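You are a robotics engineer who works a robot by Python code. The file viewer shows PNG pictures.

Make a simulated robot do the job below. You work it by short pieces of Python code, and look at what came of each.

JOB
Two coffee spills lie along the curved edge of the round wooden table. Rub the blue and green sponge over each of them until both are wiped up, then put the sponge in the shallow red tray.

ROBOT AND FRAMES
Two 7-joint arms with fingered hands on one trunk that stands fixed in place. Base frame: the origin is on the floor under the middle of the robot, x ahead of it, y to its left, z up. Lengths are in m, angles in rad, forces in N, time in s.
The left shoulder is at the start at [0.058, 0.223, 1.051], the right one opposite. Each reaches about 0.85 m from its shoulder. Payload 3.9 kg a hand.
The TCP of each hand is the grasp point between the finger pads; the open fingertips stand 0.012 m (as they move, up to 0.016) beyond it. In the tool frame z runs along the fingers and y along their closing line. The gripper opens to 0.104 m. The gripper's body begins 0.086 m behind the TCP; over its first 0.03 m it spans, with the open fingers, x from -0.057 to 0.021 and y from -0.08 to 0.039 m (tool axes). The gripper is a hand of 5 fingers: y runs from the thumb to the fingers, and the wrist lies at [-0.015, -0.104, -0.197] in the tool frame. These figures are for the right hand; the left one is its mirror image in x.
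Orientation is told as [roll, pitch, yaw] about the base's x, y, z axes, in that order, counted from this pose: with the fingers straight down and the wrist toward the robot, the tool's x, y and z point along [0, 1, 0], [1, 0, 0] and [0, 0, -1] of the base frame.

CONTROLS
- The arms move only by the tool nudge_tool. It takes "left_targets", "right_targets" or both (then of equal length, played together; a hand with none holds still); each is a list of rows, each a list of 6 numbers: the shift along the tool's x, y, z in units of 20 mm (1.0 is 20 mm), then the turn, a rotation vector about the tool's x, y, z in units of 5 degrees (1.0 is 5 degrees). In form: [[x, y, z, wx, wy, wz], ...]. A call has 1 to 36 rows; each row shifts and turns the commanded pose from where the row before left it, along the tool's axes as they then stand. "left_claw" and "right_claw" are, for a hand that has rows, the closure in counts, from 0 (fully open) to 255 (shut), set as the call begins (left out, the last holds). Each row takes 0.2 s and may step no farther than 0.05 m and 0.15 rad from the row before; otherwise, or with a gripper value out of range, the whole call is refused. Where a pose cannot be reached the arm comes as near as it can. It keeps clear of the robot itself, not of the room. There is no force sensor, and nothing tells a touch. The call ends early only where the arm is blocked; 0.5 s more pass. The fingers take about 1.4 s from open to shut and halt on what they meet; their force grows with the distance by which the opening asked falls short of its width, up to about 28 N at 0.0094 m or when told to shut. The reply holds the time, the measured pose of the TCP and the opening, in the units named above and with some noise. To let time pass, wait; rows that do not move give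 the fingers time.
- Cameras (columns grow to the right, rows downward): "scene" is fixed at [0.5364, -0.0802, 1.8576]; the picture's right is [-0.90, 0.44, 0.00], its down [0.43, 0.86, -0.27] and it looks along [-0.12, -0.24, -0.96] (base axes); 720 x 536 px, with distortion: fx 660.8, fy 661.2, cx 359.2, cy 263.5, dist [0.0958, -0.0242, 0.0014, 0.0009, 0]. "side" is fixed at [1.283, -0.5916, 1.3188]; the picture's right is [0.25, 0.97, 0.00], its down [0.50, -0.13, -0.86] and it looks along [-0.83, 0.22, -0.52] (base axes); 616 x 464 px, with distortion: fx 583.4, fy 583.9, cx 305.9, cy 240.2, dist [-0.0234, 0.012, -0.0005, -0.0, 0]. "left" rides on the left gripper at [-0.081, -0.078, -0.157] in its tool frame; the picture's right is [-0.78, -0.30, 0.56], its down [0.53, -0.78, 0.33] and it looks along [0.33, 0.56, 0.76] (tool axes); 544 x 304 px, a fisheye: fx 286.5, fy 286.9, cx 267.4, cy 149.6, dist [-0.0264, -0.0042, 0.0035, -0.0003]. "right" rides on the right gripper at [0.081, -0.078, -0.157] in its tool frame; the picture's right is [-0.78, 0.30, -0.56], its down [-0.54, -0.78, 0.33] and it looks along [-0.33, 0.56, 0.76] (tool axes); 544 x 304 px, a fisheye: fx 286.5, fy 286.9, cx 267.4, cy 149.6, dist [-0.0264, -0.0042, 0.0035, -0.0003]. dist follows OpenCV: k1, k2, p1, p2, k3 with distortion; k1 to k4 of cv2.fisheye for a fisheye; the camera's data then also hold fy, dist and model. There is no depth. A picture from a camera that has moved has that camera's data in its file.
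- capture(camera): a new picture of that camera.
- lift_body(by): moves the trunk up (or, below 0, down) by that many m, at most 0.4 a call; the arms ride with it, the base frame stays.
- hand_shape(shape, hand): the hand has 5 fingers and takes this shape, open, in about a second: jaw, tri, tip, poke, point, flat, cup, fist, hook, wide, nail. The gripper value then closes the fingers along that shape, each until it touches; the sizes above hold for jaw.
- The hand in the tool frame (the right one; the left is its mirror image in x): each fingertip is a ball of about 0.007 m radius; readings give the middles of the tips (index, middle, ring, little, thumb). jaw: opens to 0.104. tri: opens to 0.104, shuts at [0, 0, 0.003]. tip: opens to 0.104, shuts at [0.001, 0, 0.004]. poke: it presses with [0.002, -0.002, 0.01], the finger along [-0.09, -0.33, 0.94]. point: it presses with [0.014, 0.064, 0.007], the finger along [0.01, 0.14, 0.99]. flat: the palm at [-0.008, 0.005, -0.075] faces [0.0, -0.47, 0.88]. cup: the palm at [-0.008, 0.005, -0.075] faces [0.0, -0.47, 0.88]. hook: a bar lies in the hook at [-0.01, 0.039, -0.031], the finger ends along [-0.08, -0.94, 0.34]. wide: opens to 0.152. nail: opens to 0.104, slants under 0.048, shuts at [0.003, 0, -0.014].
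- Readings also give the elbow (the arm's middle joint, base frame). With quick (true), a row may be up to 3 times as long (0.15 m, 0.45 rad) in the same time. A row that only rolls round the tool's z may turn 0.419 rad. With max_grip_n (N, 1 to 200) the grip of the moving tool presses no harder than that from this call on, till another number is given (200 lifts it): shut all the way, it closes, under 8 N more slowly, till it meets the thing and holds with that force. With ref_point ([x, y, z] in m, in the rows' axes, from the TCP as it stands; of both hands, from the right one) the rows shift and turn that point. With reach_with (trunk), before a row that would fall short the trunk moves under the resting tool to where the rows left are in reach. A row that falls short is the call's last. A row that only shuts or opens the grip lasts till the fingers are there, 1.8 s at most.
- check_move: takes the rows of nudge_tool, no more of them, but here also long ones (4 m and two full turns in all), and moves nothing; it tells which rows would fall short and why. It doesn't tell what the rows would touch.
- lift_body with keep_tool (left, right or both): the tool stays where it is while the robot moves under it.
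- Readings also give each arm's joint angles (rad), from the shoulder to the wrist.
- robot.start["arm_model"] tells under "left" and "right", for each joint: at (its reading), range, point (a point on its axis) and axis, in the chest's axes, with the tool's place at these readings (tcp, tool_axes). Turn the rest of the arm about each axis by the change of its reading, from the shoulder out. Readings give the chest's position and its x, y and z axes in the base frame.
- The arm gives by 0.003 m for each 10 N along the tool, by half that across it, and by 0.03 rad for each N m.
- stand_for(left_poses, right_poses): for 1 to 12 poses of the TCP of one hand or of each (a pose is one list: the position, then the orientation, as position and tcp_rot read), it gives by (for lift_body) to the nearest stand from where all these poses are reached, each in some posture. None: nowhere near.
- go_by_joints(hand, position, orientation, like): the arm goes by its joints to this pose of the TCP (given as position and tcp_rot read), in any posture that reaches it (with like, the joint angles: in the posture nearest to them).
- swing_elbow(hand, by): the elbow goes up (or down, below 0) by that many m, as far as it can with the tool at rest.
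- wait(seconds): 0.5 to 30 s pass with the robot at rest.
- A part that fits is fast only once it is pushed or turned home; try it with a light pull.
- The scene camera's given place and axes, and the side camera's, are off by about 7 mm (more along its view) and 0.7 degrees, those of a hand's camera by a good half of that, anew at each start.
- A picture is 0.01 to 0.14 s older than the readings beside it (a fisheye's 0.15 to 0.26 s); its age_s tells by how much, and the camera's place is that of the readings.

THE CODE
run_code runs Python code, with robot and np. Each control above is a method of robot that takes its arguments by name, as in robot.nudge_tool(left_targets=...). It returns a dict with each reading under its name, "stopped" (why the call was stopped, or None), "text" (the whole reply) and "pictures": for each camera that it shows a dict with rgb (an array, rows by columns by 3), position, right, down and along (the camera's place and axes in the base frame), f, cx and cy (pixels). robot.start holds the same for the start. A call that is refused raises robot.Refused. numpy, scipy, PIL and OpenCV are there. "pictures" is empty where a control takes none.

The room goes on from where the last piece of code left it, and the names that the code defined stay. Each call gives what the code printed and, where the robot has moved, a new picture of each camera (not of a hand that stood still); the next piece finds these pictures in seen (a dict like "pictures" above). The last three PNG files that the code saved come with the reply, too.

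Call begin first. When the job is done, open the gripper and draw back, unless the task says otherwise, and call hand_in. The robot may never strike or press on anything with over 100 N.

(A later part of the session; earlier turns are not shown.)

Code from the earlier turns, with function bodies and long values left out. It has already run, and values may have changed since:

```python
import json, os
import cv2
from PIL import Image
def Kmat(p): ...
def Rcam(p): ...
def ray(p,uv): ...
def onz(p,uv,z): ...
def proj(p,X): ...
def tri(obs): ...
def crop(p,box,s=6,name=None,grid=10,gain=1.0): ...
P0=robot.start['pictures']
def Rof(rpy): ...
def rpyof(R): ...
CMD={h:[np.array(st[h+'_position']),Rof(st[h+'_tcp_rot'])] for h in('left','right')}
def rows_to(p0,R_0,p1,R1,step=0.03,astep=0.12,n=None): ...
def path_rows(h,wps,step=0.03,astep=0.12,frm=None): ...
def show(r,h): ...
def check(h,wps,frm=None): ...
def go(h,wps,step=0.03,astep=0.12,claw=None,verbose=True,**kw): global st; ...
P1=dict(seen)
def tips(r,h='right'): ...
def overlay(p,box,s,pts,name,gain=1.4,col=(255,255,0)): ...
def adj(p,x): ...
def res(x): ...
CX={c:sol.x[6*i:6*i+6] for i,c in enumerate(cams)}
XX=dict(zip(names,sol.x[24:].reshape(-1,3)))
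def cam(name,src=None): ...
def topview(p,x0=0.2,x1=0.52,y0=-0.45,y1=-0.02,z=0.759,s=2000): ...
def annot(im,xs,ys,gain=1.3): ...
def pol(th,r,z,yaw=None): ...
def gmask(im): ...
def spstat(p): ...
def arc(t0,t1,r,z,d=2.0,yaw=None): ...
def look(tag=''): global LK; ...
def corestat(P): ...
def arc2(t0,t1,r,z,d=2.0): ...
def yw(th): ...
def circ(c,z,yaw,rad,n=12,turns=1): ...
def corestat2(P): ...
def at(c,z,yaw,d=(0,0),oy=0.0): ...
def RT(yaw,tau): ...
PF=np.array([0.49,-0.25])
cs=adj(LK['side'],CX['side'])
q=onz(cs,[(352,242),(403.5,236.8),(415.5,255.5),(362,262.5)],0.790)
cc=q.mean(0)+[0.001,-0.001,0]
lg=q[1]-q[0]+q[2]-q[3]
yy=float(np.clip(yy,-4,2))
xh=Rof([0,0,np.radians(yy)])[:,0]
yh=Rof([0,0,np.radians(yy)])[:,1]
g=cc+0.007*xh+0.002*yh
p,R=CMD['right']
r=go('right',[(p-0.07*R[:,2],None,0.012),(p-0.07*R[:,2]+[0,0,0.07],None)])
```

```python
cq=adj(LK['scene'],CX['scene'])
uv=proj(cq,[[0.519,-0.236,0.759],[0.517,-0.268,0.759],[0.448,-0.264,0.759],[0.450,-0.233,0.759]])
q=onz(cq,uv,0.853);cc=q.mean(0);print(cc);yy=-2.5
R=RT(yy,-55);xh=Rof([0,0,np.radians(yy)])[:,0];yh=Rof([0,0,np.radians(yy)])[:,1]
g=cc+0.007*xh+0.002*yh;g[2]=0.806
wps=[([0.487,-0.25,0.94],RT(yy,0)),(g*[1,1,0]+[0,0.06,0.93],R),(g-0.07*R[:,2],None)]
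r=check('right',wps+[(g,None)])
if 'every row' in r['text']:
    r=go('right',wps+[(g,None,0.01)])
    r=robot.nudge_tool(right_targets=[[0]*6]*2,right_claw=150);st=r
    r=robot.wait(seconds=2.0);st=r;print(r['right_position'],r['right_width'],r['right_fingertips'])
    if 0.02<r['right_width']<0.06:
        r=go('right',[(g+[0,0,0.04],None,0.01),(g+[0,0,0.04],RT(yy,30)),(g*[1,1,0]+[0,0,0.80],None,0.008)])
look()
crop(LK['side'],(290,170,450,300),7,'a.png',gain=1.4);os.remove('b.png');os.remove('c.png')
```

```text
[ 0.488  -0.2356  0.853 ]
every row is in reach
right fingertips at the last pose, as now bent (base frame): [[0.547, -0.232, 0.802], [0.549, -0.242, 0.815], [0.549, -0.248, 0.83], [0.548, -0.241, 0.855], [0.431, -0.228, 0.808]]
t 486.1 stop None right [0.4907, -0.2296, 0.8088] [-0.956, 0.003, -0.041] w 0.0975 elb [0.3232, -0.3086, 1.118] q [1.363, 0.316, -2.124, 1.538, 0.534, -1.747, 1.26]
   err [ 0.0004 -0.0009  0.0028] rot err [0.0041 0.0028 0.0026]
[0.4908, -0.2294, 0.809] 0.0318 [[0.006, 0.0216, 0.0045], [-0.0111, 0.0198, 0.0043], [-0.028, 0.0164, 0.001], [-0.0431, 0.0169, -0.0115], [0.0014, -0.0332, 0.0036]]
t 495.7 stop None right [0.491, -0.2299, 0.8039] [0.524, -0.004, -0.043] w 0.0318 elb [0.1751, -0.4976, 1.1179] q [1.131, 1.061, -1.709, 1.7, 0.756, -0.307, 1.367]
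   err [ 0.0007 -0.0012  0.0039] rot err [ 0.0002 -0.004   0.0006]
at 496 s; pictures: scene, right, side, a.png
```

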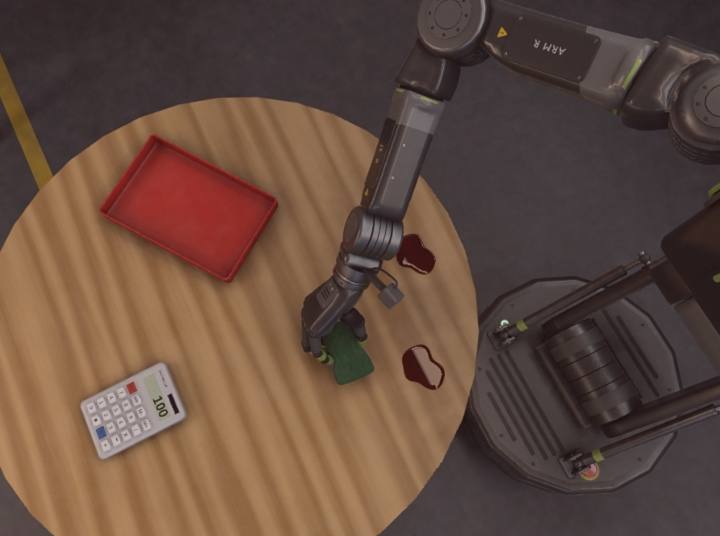

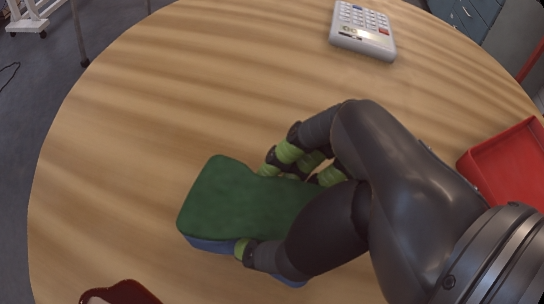

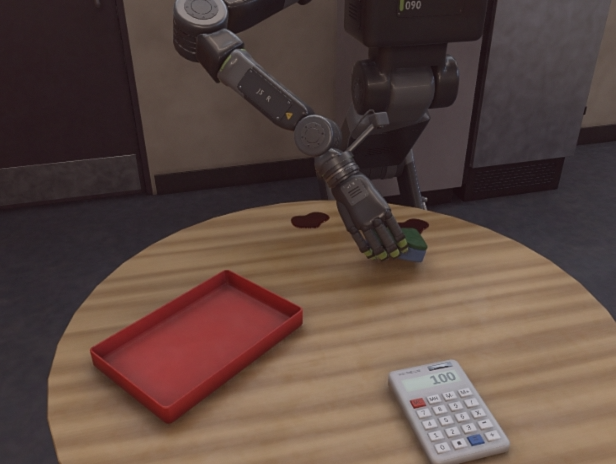

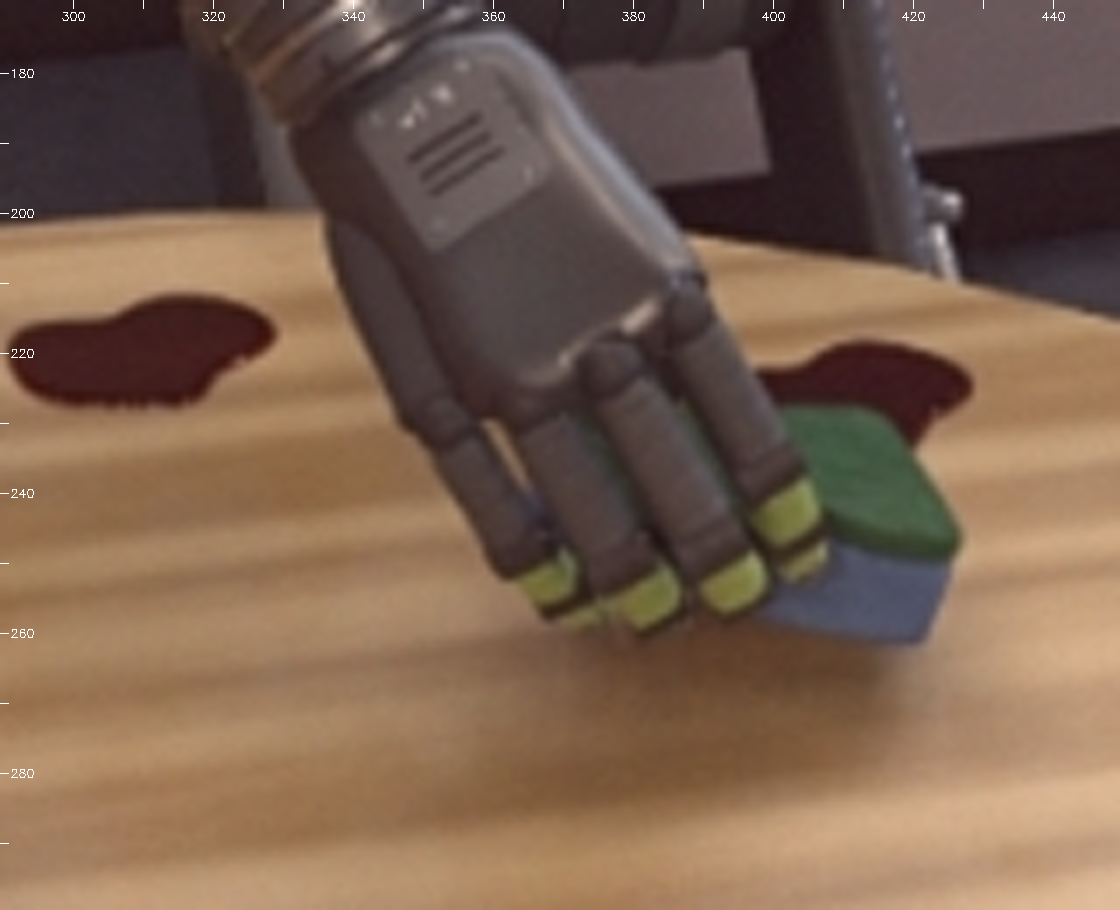

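```python
r=go('right',[(g*[1,1,0]+[0,0,0.7845],None,0.004)])
for c in(110,70,0):
    r=robot.nudge_tool(right_targets=[[0]*6]*2,right_claw=c);st=r
r=robot.wait(seconds=0.8);st=r
r=go('right',[(g*[1,1,0]+[0,0,0.86],None,0.015),([0.47,-0.30,0.92],RT(0,0)),([0.397,-0.479,0.982],None)])
def avg(c,n=3): return np.mean([robot.capture(camera=c)['pictures'][c]['rgb'].astype(float) for i in range(n)],0)
def ratio(a,b):
    a=cv2.GaussianBlur(a,(0,0),1)+5;b=cv2.GaussianBlur(b,(0,0),1)+5
    d=np.log(a/b);d-=np.median(d.reshape(-1,3),0);return np.clip(128+d*600,0,255).astype(np.uint8)
A=avg('scene');B=P1['scene']['rgb'].astype(float)
Image.fromarray(cv2.resize(ratio(A,B)[120:520,240:520],None,fx=2.5,fy=2.5)).save('a.png')
A=avg('side');B=P1['side']['rgb'].astype(float)
Image.fromarray(cv2.resize(ratio(A,B)[185:330,180:540],None,fx=3,fy=3)).save('b.png')
```

```text
t 496.9 stop None right [0.4918, -0.2287, 0.7887] [0.525, -0.001, -0.043] w 0.0318 elb [0.176, -0.4938, 1.1078] q [1.084, 1.04, -1.689, 1.662, 0.723, -0.284, 1.381]
   err [ 0.0015 -0.      0.0042] rot err [ 0.0014 -0.0011  0.0006]
t 510.2 stop None right [0.3967, -0.4808, 0.9854] [0.012, 0.0, 0.0] w 0.098 elb [-0.0053, -0.5531, 1.1914] q [1.702, 1.7, -1.7, 1.944, 1.375, -0.929, 0.307]
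   err [-0.0003 -0.0018  0.0034] rot err [0.012 0.    0.   ]
at 515 s; pictures: scene, right, side, a.png, b.png
```

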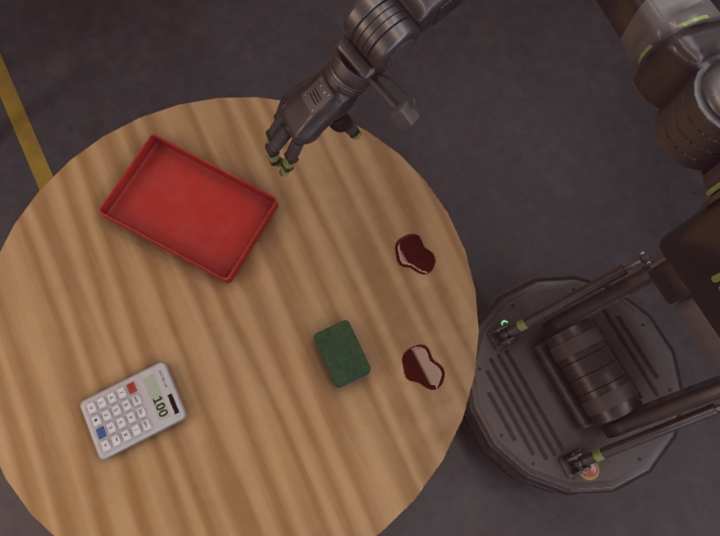

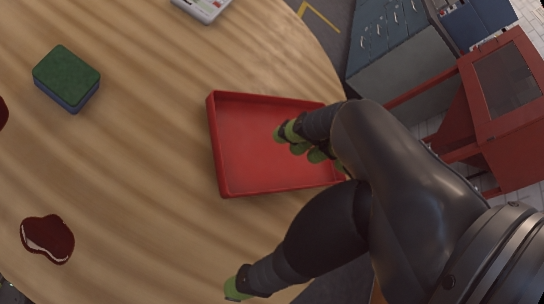

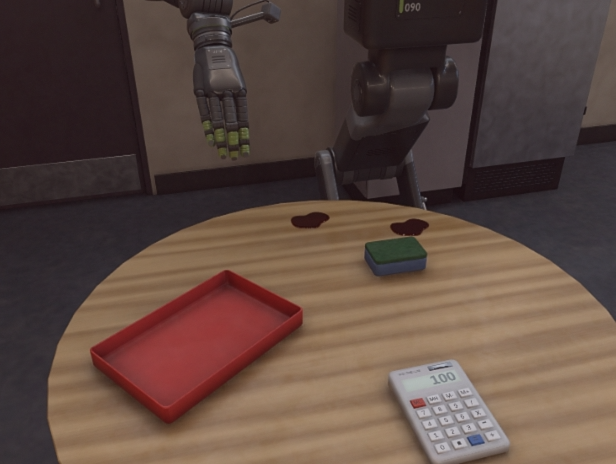

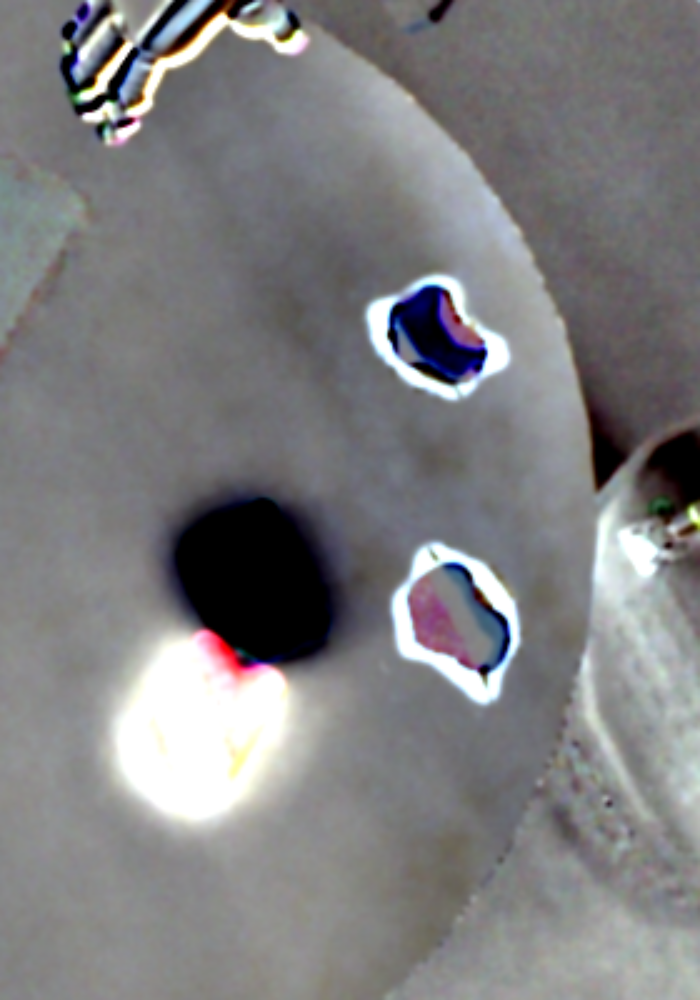

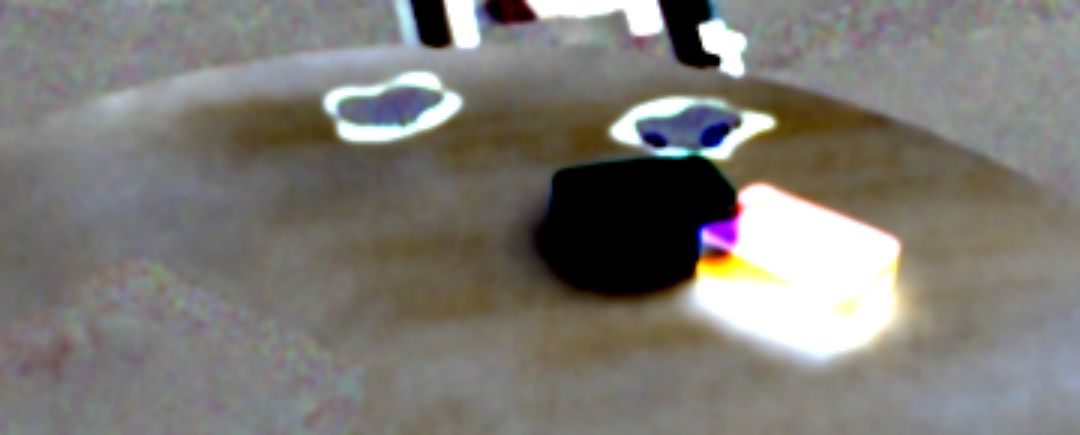

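```python
a=crop(P0['right'],(0,190,100,285),7,gain=1.4);b=crop(seen['right'],(0,190,100,285),7,gain=1.4)
Image.fromarray(np.hstack([a,b])).save('a.png')
a=crop(P1['scene'],(380,220,460,410),5,gain=1.4);b=crop(seen['scene'],(380,220,460,410),5,gain=1.4)
Image.fromarray(np.hstack([a,b])).save('b.png')
crop(seen['scene'],(295,305,390,400),8,'c.png',gain=1.4);
```

```text
at 515 s; pictures: a.png, b.png, c.png
```

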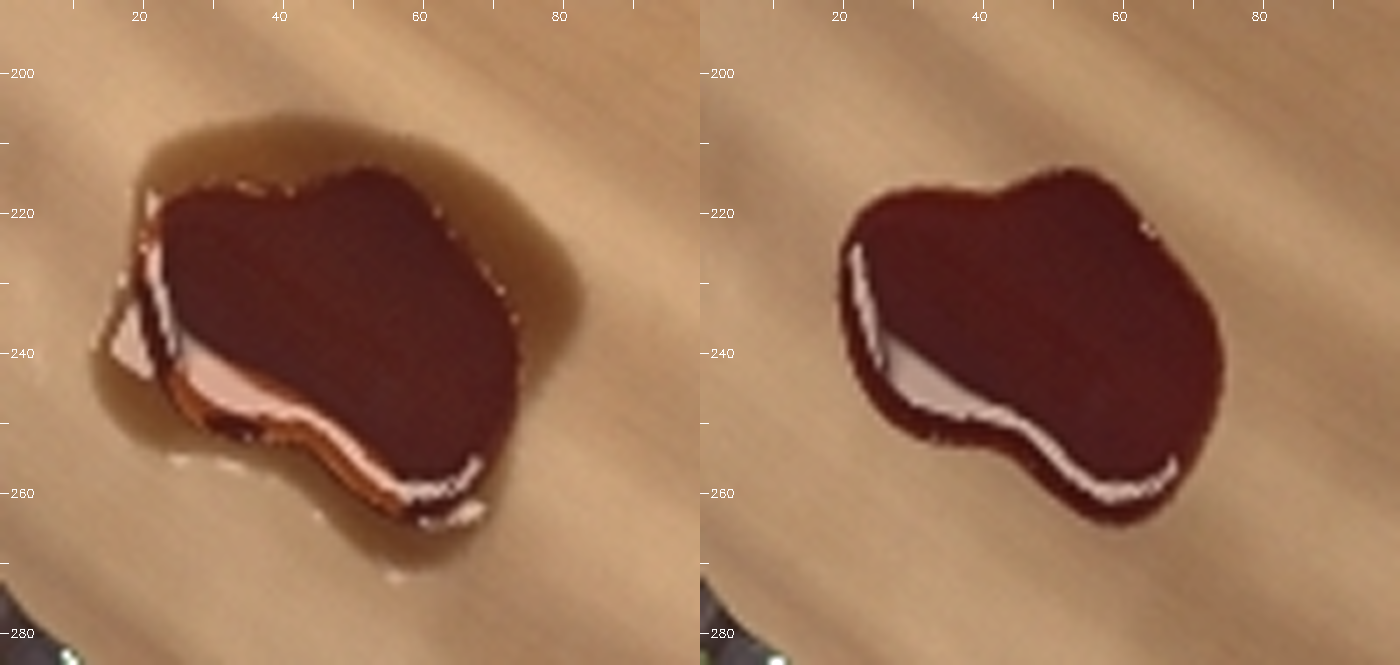

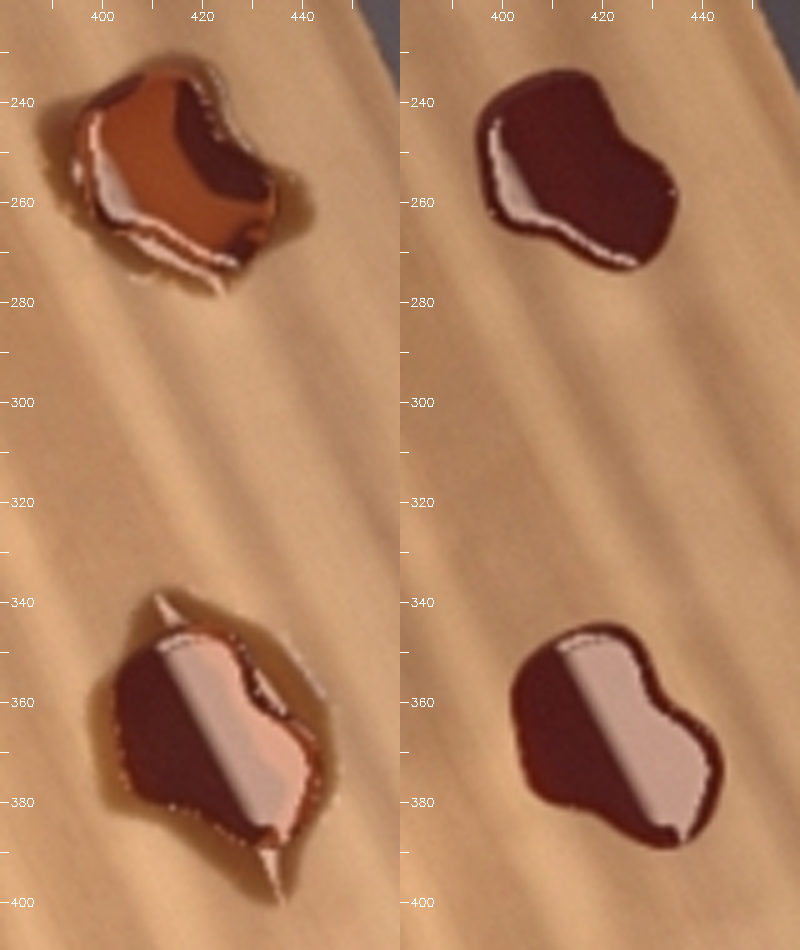

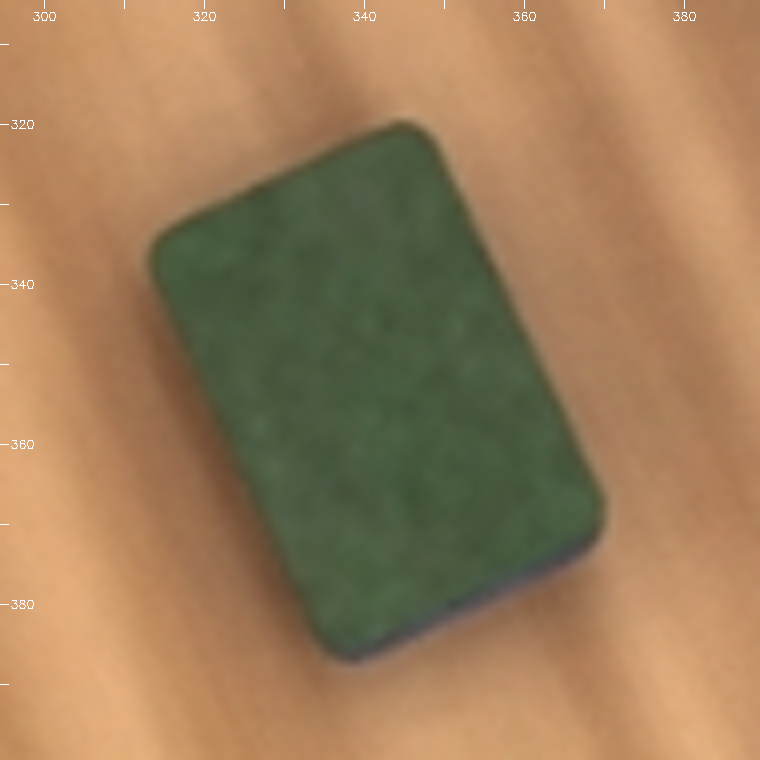

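```python
q=onz(cam('scene'),[(311.8,333.5),(347,317.5),(371.5,370.5),(335.5,388)],0.790);cc=q.mean(0)
lg=q[3]-q[0]+q[2]-q[1];yy=np.degrees(np.arctan2(lg[1],lg[0]))-90;print(q,cc,yy)
r=go('right',[([0.47,-0.30,0.92],RT(0,0)),at(cc,0.82,yy),at(cc,0.7775,yy)+(0.008,)])
r=robot.nudge_tool(right_targets=[[0]*6]*2,right_claw=120);st=r
r=robot.wait(seconds=2.0);st=r;print(r['right_position'],r['right_width'],r['right_fingertips'])
ZW=0.774
r=go('right',[at(cc,0.81,yy)+(0.01,),pol(124,0.335,0.81),pol(124,0.335,0.782)+(0.008,),pol(124,0.335,0.777)+(0.004,)])
r=go('right',arc2(124,186,0.335,0.777,d=1.5))
r=go('right',[pol(186,0.358,ZW,79)+(0.01,)]+arc2(186,124,0.358,ZW,d=2)+[pol(124,0.312,ZW)+(0.01,)]+arc2(124,186,0.312,ZW,d=2))
print(r['right_width'],r['right_fingertips'])
w=arc2(186,173,0.335,ZW)
for th in(173,169,177):
    w+=[pol(th,0.36,ZW,76)+(0.01,),pol(th,0.27,ZW,76)+(0.01,)]
r=go('right',w)
print(r['right_width'],r['right_fingertips'])
r=go('right',[(CMD['right'][0]*[1,1,0]+[0,0,0.82],None,0.01),([0.40,-0.42,0.86],[0,0,np.radians(40)])])
look();print(corestat2(LK));os.remove('c.png')
```

```text
[[ 0.5212 -0.277   0.79  ]
 [ 0.4574 -0.2751  0.79  ]
 [ 0.4603 -0.1793  0.79  ]
 [ 0.5247 -0.1803  0.79  ]] [ 0.4909 -0.2279  0.79  ] -1.922329848767319
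t 520.7 stop None right [0.4917, -0.2236, 0.7803] [0.0, 0.0, -0.027] w 0.098 elb [0.2331, -0.4585, 1.1199] q [1.265, 0.848, -1.855, 1.768, 0.487, -0.902, 1.47]
   err [0.0007 0.0003 0.0028] rot err [0.     0.     0.0066]
[0.4915, -0.2235, 0.7805] 0.0437 [[0.006, 0.0288, 0.0043], [-0.0112, 0.0278, 0.0043], [-0.0282, 0.0243, 0.0003], [-0.0429, 0.0247, -0.0125], [0.0009, -0.0332, 0.0046]]
t 529.3 stop None right [0.4423, -0.0882, 0.781] [0.008, -0.001, 0.592] w 0.0437 elb [0.2715, -0.4168, 1.1167] q [1.311, 0.677, -1.943, 1.826, 0.541, -0.688, 1.108]
   err [-0.0005 -0.0001  0.004 ] rot err [ 0.0072  0.0036 -0.0014]
t 539.3 stop None right [0.2968, -0.4037, 0.7774] [0.0, -0.009, 1.378] w 0.0435 elb [0.0657, -0.5468, 1.1779] q [1.281, 1.457, -1.981, 1.653, 2.361, -0.775, -1.778]
   err [ 0.0011 -0.0009  0.0004] rot err [ 0.0088 -0.0017 -0.0008]
t 554.1 stop None right [0.3187, -0.4002, 0.7784] [0.002, -0.004, 1.383] w 0.0435 elb [0.0781, -0.5461, 1.162] q [1.1, 1.407, -1.745, 1.595, 2.309, -0.819, -1.721]
   err [0.0001 0.0002 0.0044] rot err [0.0043 0.0012 0.0042]
0.0435 [[0.0056, 0.0308, 0.004], [-0.0111, 0.0278, 0.0039], [-0.0276, 0.0243, 0.0001], [-0.0429, 0.0247, -0.0125], [0.0014, -0.0321, 0.0036]]
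t 566.2 stop None right [0.3604, -0.3544, 0.7775] [0.003, -0.002, 1.329] w 0.0449 elb [0.1154, -0.5334, 1.1544] q [1.234, 1.297, -1.852, 1.62, 2.25, -0.723, -1.525]
   err [ 0.0011 -0.0009  0.0035] rot err [0.0027 0.0024 0.0026]
0.0449 [[0.0066, 0.0285, 0.0033], [-0.0114, 0.0277, 0.0045], [-0.0276, 0.0251, 0.0001], [-0.0429, 0.0247, -0.0125], [0.0026, -0.0332, 0.0025]]
t 568.8 stop None right [0.4009, -0.4206, 0.862] [0.006, -0.006, 0.705] w 0.0446 elb [0.0552, -0.5498, 1.1826] q [1.365, 1.503, -1.763, 1.724, 1.979, -0.616, -0.789]
   err [ 0.0009 -0.0006  0.002 ] rot err [ 0.0085 -0.0007  0.0069]
[476, array([48.2, 24.1, 20.9]), 470, array([47.2, 22.1, 21.1])]
at 569 s; pictures: scene, right, side, a.png, b.png
```

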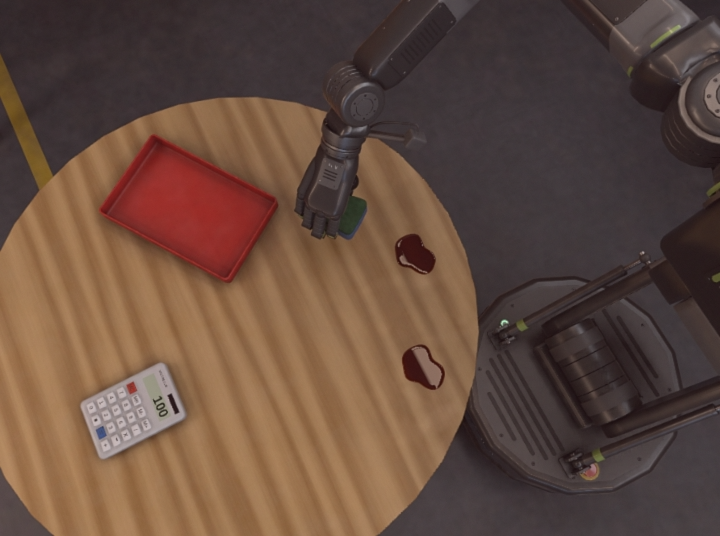

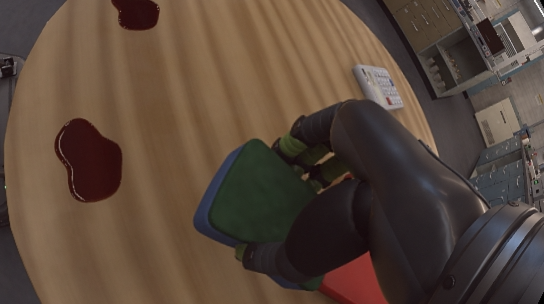

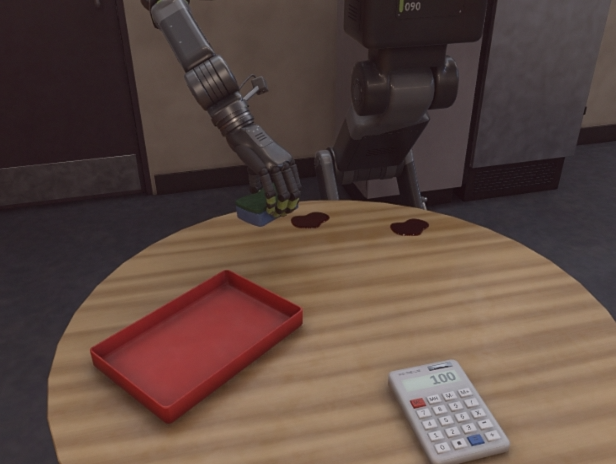

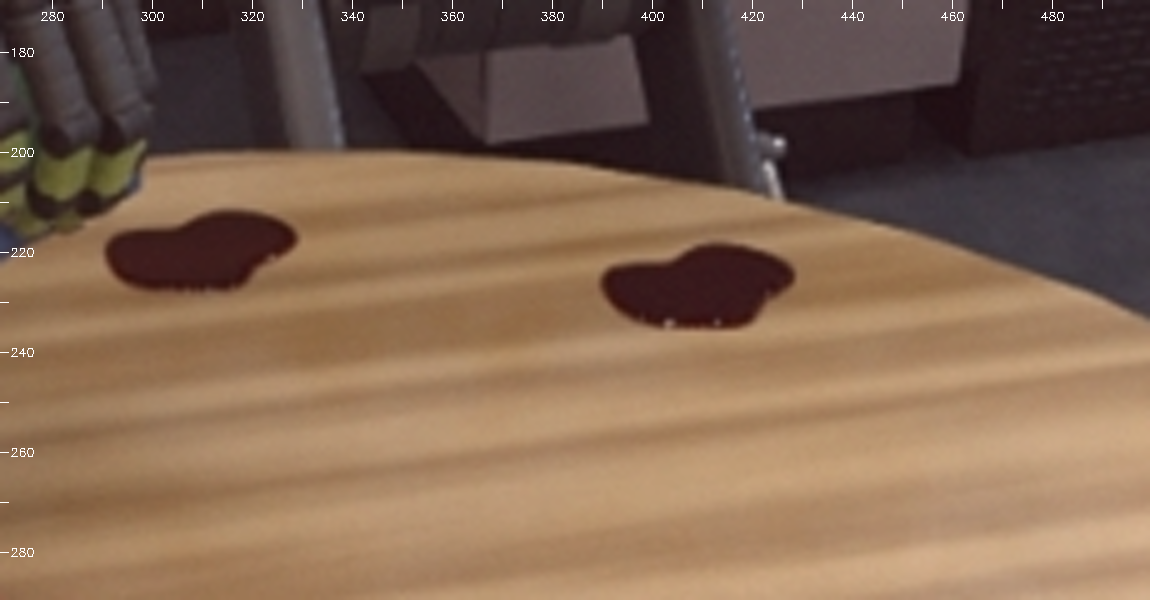

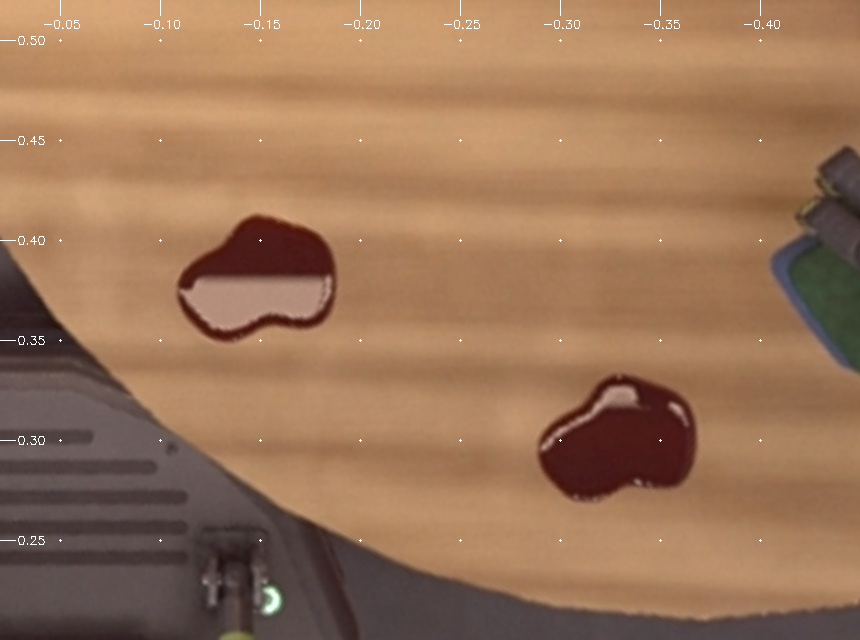

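```python
TRc=np.mean([XX['T%d'%i] for i in range(4)],0);print(TRc)
PT=TRc[:2]+0.03*np.array([-0.572,0.82]);print(PT)
for yaw in(-55,-40):
    print(robot.stand_for(right_poses=[[*PT,0.783,0,0,np.radians(yaw)],[*PT,0.86,0,0,np.radians(yaw)]])['text'])
    check('right',[([0.50,-0.42,0.87],RT(0,0)),([*PT,0.86],RT(yaw,0)),([*PT,0.783],None)])
print(st['trunk travel left (down, up)'])
```

```text
[ 0.6148 -0.5771  0.7884]
[ 0.5977 -0.5525]
by: -0.3
every row is in reach
right fingertips at the last pose, as now bent (base frame): [[0.62, -0.573, 0.781], [0.606, -0.582, 0.781], [0.59, -0.59, 0.785], [0.578, -0.598, 0.797], [0.58, -0.525, 0.782]]
by: -0.2
every row is in reach
right fingertips at the last pose, as now bent (base frame): [[0.625, -0.567, 0.781], [0.613, -0.579, 0.781], [0.6, -0.59, 0.785], [0.59, -0.602, 0.797], [0.574, -0.531, 0.782]]
[-0.313, 0.078]
at 569 s; pictures: scene, side
```

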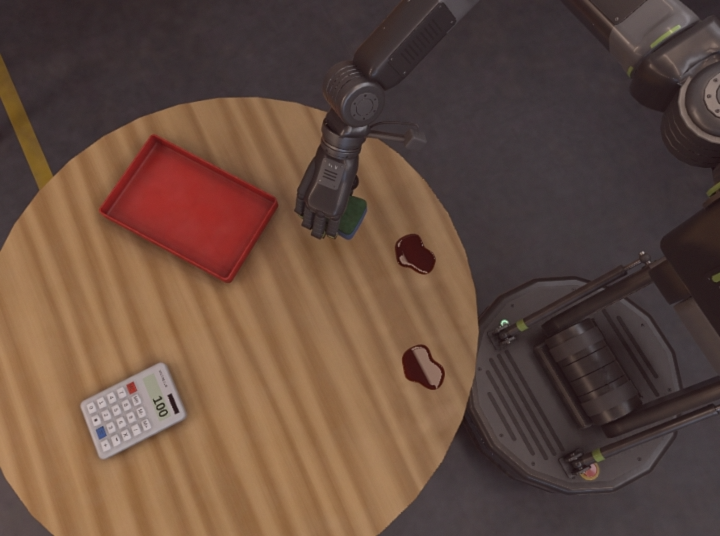

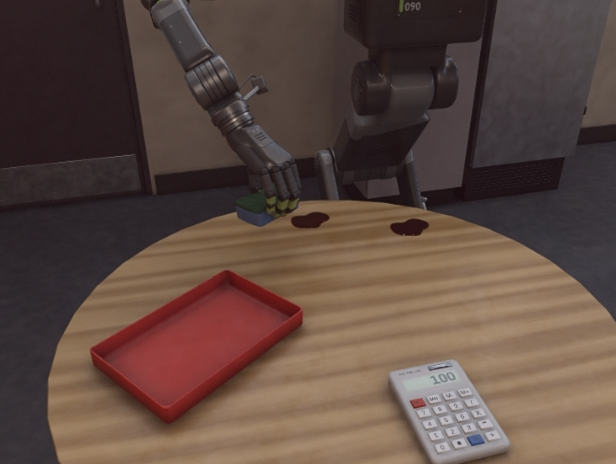

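```python
r=go('right',[([0.48,-0.42,0.99],RT(0,0))])
if not r['stopped']:
    r=robot.lift_body(by=-0.11);st=r;show(r,'right')
    for h in('left','right'): CMD[h]=[np.array(r[h+'_position']),Rof(r[h+'_tcp_rot'])]
    r=check('right',[([*PT,0.86],RT(-45,0)),([*PT,0.783],None)])
    if 'every row' in r['text']:
        r=go('right',[([*PT,0.86],RT(-45,0)),([*PT,0.815],None,0.012)])
```

```text
t 570.4 stop None right [0.482, -0.421, 0.9924] [0.008, 0.0, 0.001] w 0.0446 elb [0.0926, -0.5442, 1.1978] q [1.566, 1.401, -1.573, 1.822, 1.262, -0.96, 0.518]
   err [ 0.002  -0.001   0.0024] rot err [0.008 0.    0.001]
t 572.2 stop None right [0.4813, -0.4221, 0.8829] [0.002, -0.001, 0.004] w 0.0446 elb [0.0939, -0.5477, 1.0657] q [1.094, 1.468, -0.927, 1.927, 1.236, -1.052, 0.506]
every row is in reach
right fingertips at the last pose, as now bent (base frame): [[0.621, -0.568, 0.779], [0.608, -0.579, 0.779], [0.594, -0.589, 0.783], [0.584, -0.6, 0.795], [0.574, -0.528, 0.78]]
t 575.5 stop None right [0.5963, -0.5523, 0.8151] [-0.001, 0.001, -0.781] w 0.0446 elb [0.2063, -0.4955, 0.9952] q [1.141, 1.031, -0.888, 1.227, 0.738, -1.244, 0.932]
   err [-0.0014  0.0002  0.0001] rot err [-0.      0.0014  0.0044]
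at 576 s; pictures: scene, right, left, side
```

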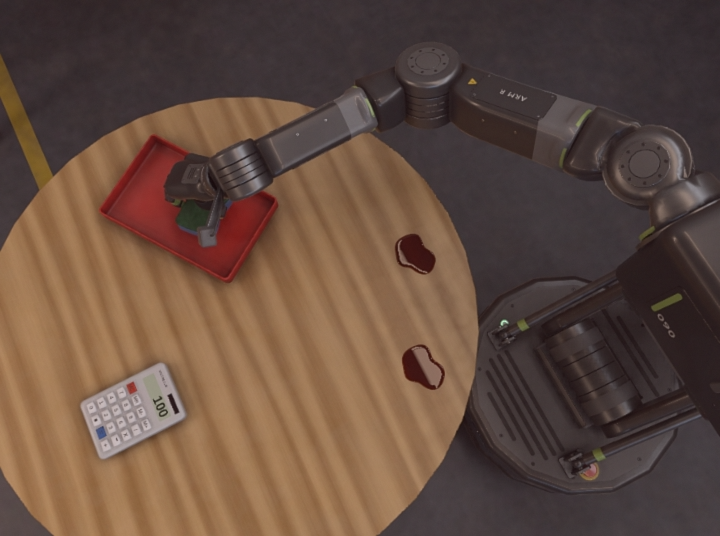

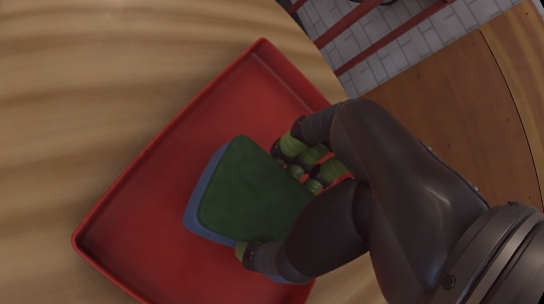

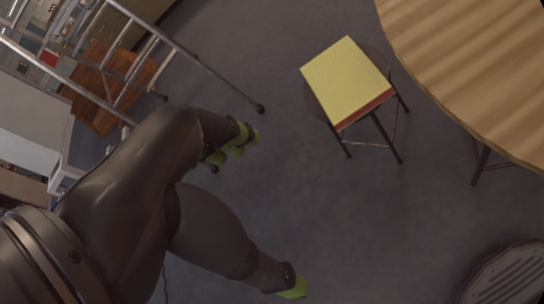

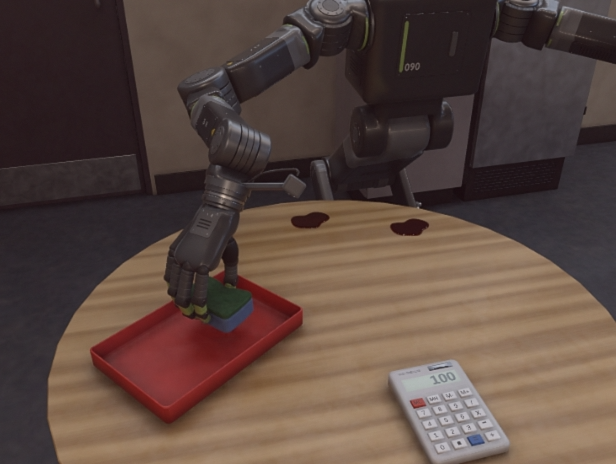

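```python
PT2=TRc[:2]+0.018*np.array([-0.572,0.82])+0.003*np.array([0.82,0.572])
r=go('right',[([*PT2,0.80],RT(-50,0),0.008),([*PT2,0.7835],None,0.004)])
if not r['stopped']:
    for c in(80,30):
        r=robot.nudge_tool(right_targets=[[0]*6]*2,right_claw=c);st=r
    r=robot.wait(seconds=1.0);st=r;print(r['right_width'],r['right_fingertips'])
    r=go('right',[([*PT2,0.87],None,0.012)])
    r=go('right',[([0.50,-0.50,0.95],RT(-20,0)),([0.397,-0.479,0.982],RT(0,0))],claw=0)
    r=robot.wait(seconds=5);st=r
look();print(corestat2(LK))
crop(LK['side'],(80,260,320,430),4,'a.png',gain=1.3);crop(LK['scene'],(80,120,300,300),4,'c.png',gain=1.3);
```

```text
t 577.4 stop None right [0.6061, -0.5586, 0.7836] [-0.001, -0.001, -0.873] w 0.0446 elb [0.2244, -0.4829, 0.9841] q [1.14, 0.963, -0.927, 1.107, 0.682, -1.201, 1.016]
   err [-0.0009  0.002   0.0001] rot err [-0.0014  0.0001 -0.0003]
0.0933 [[0.0066, 0.0526, 0.0038], [-0.0103, 0.0534, 0.0044], [-0.0269, 0.0532, 0.0003], [-0.043, 0.0523, -0.0173], [-0.0009, -0.0534, 0.0029]]
t 582.5 stop None right [0.6055, -0.5602, 0.8702] [0.0, -0.003, -0.872] w 0.0933 elb [0.2252, -0.4884, 1.0144] q [1.269, 0.993, -0.874, 1.171, 0.709, -1.377, 0.932]
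   err [-0.0015  0.0004  0.0002] rot err [-0.0023 -0.0019  0.0007]
t 584.8 stop None right [0.3951, -0.4794, 0.9802] [-0.003, 0.004, -0.002] w 0.0948 elb [-0.0049, -0.5408, 1.1287] q [1.154, 1.82, -0.808, 1.991, 1.625, -1.107, 0.264]
   err [-0.0019 -0.0004 -0.0018] rot err [-0.003  0.004 -0.002]
[439, array([50.1, 23.9, 20.9]), 462, array([49.2, 22.3, 21.3])]
at 592 s; pictures: scene, right, side, b.png, a.png, c.png
```

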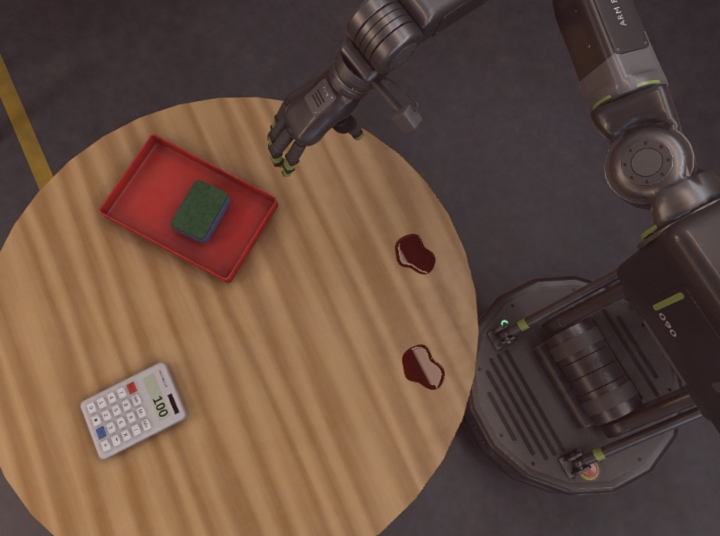

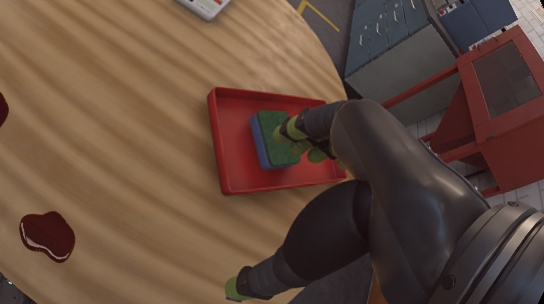

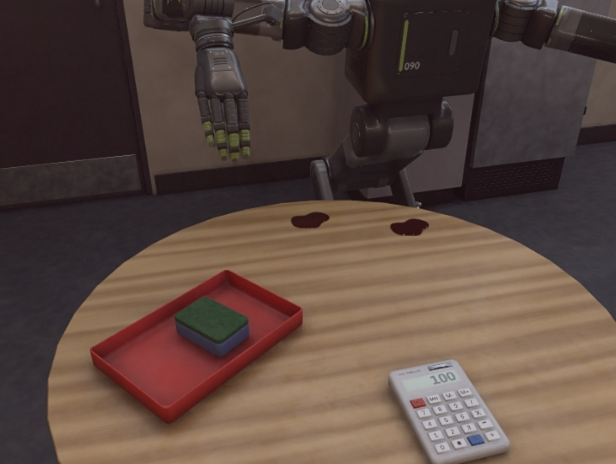

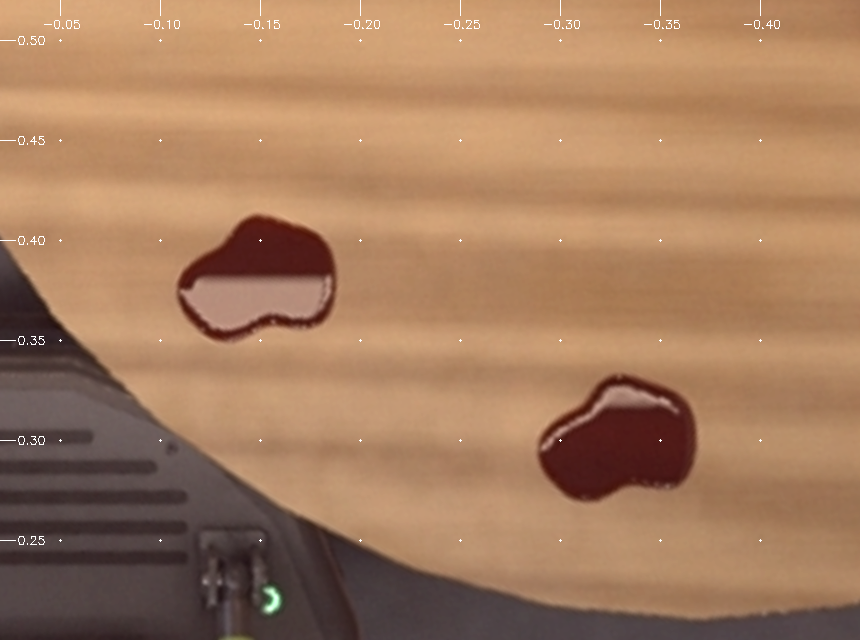

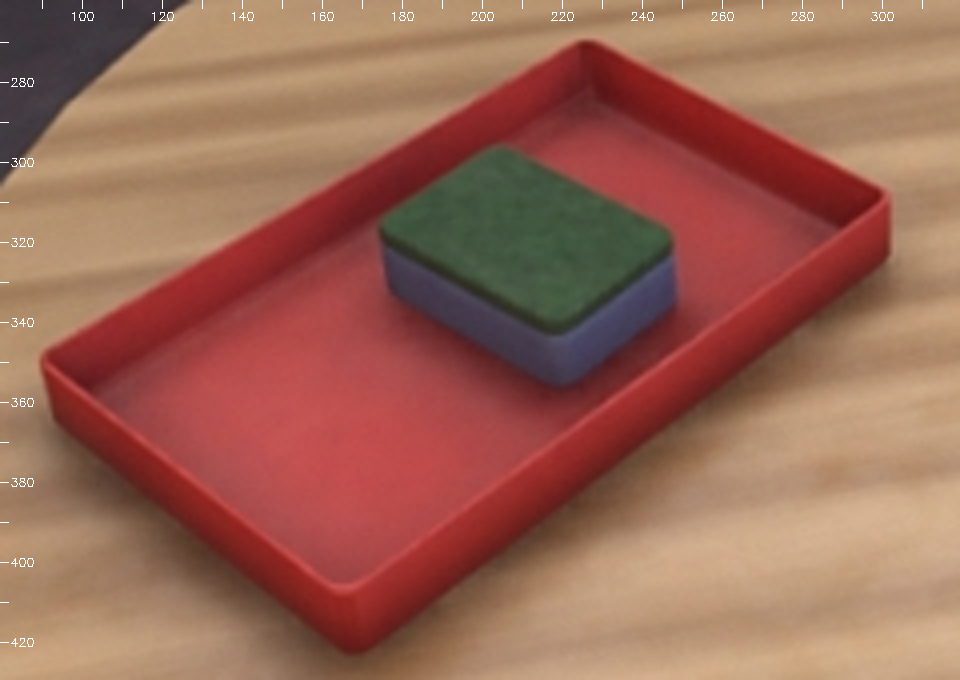

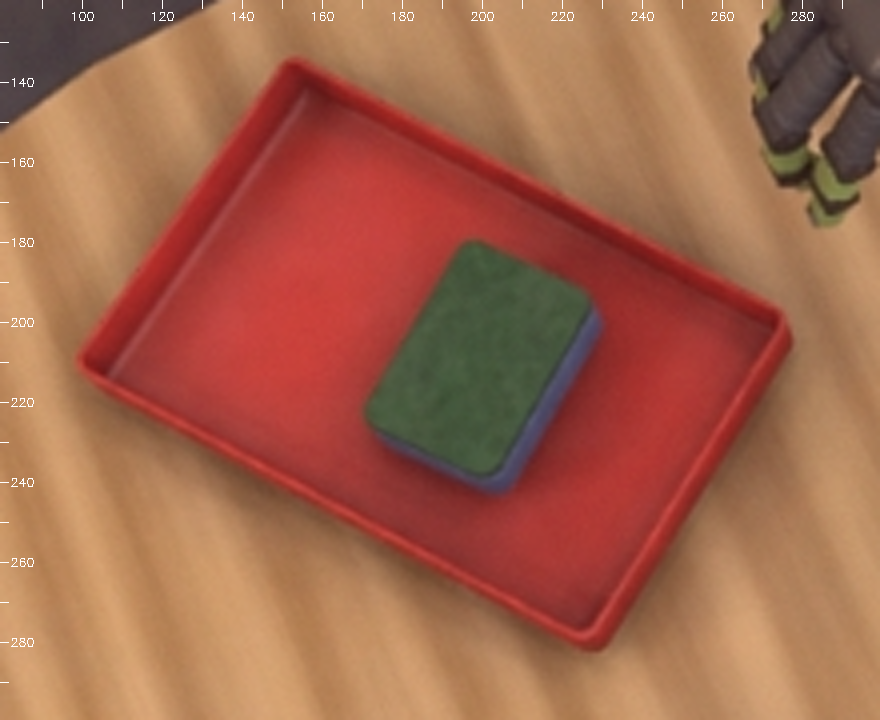

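Request:
hand_in()

```text
Handed in.
```

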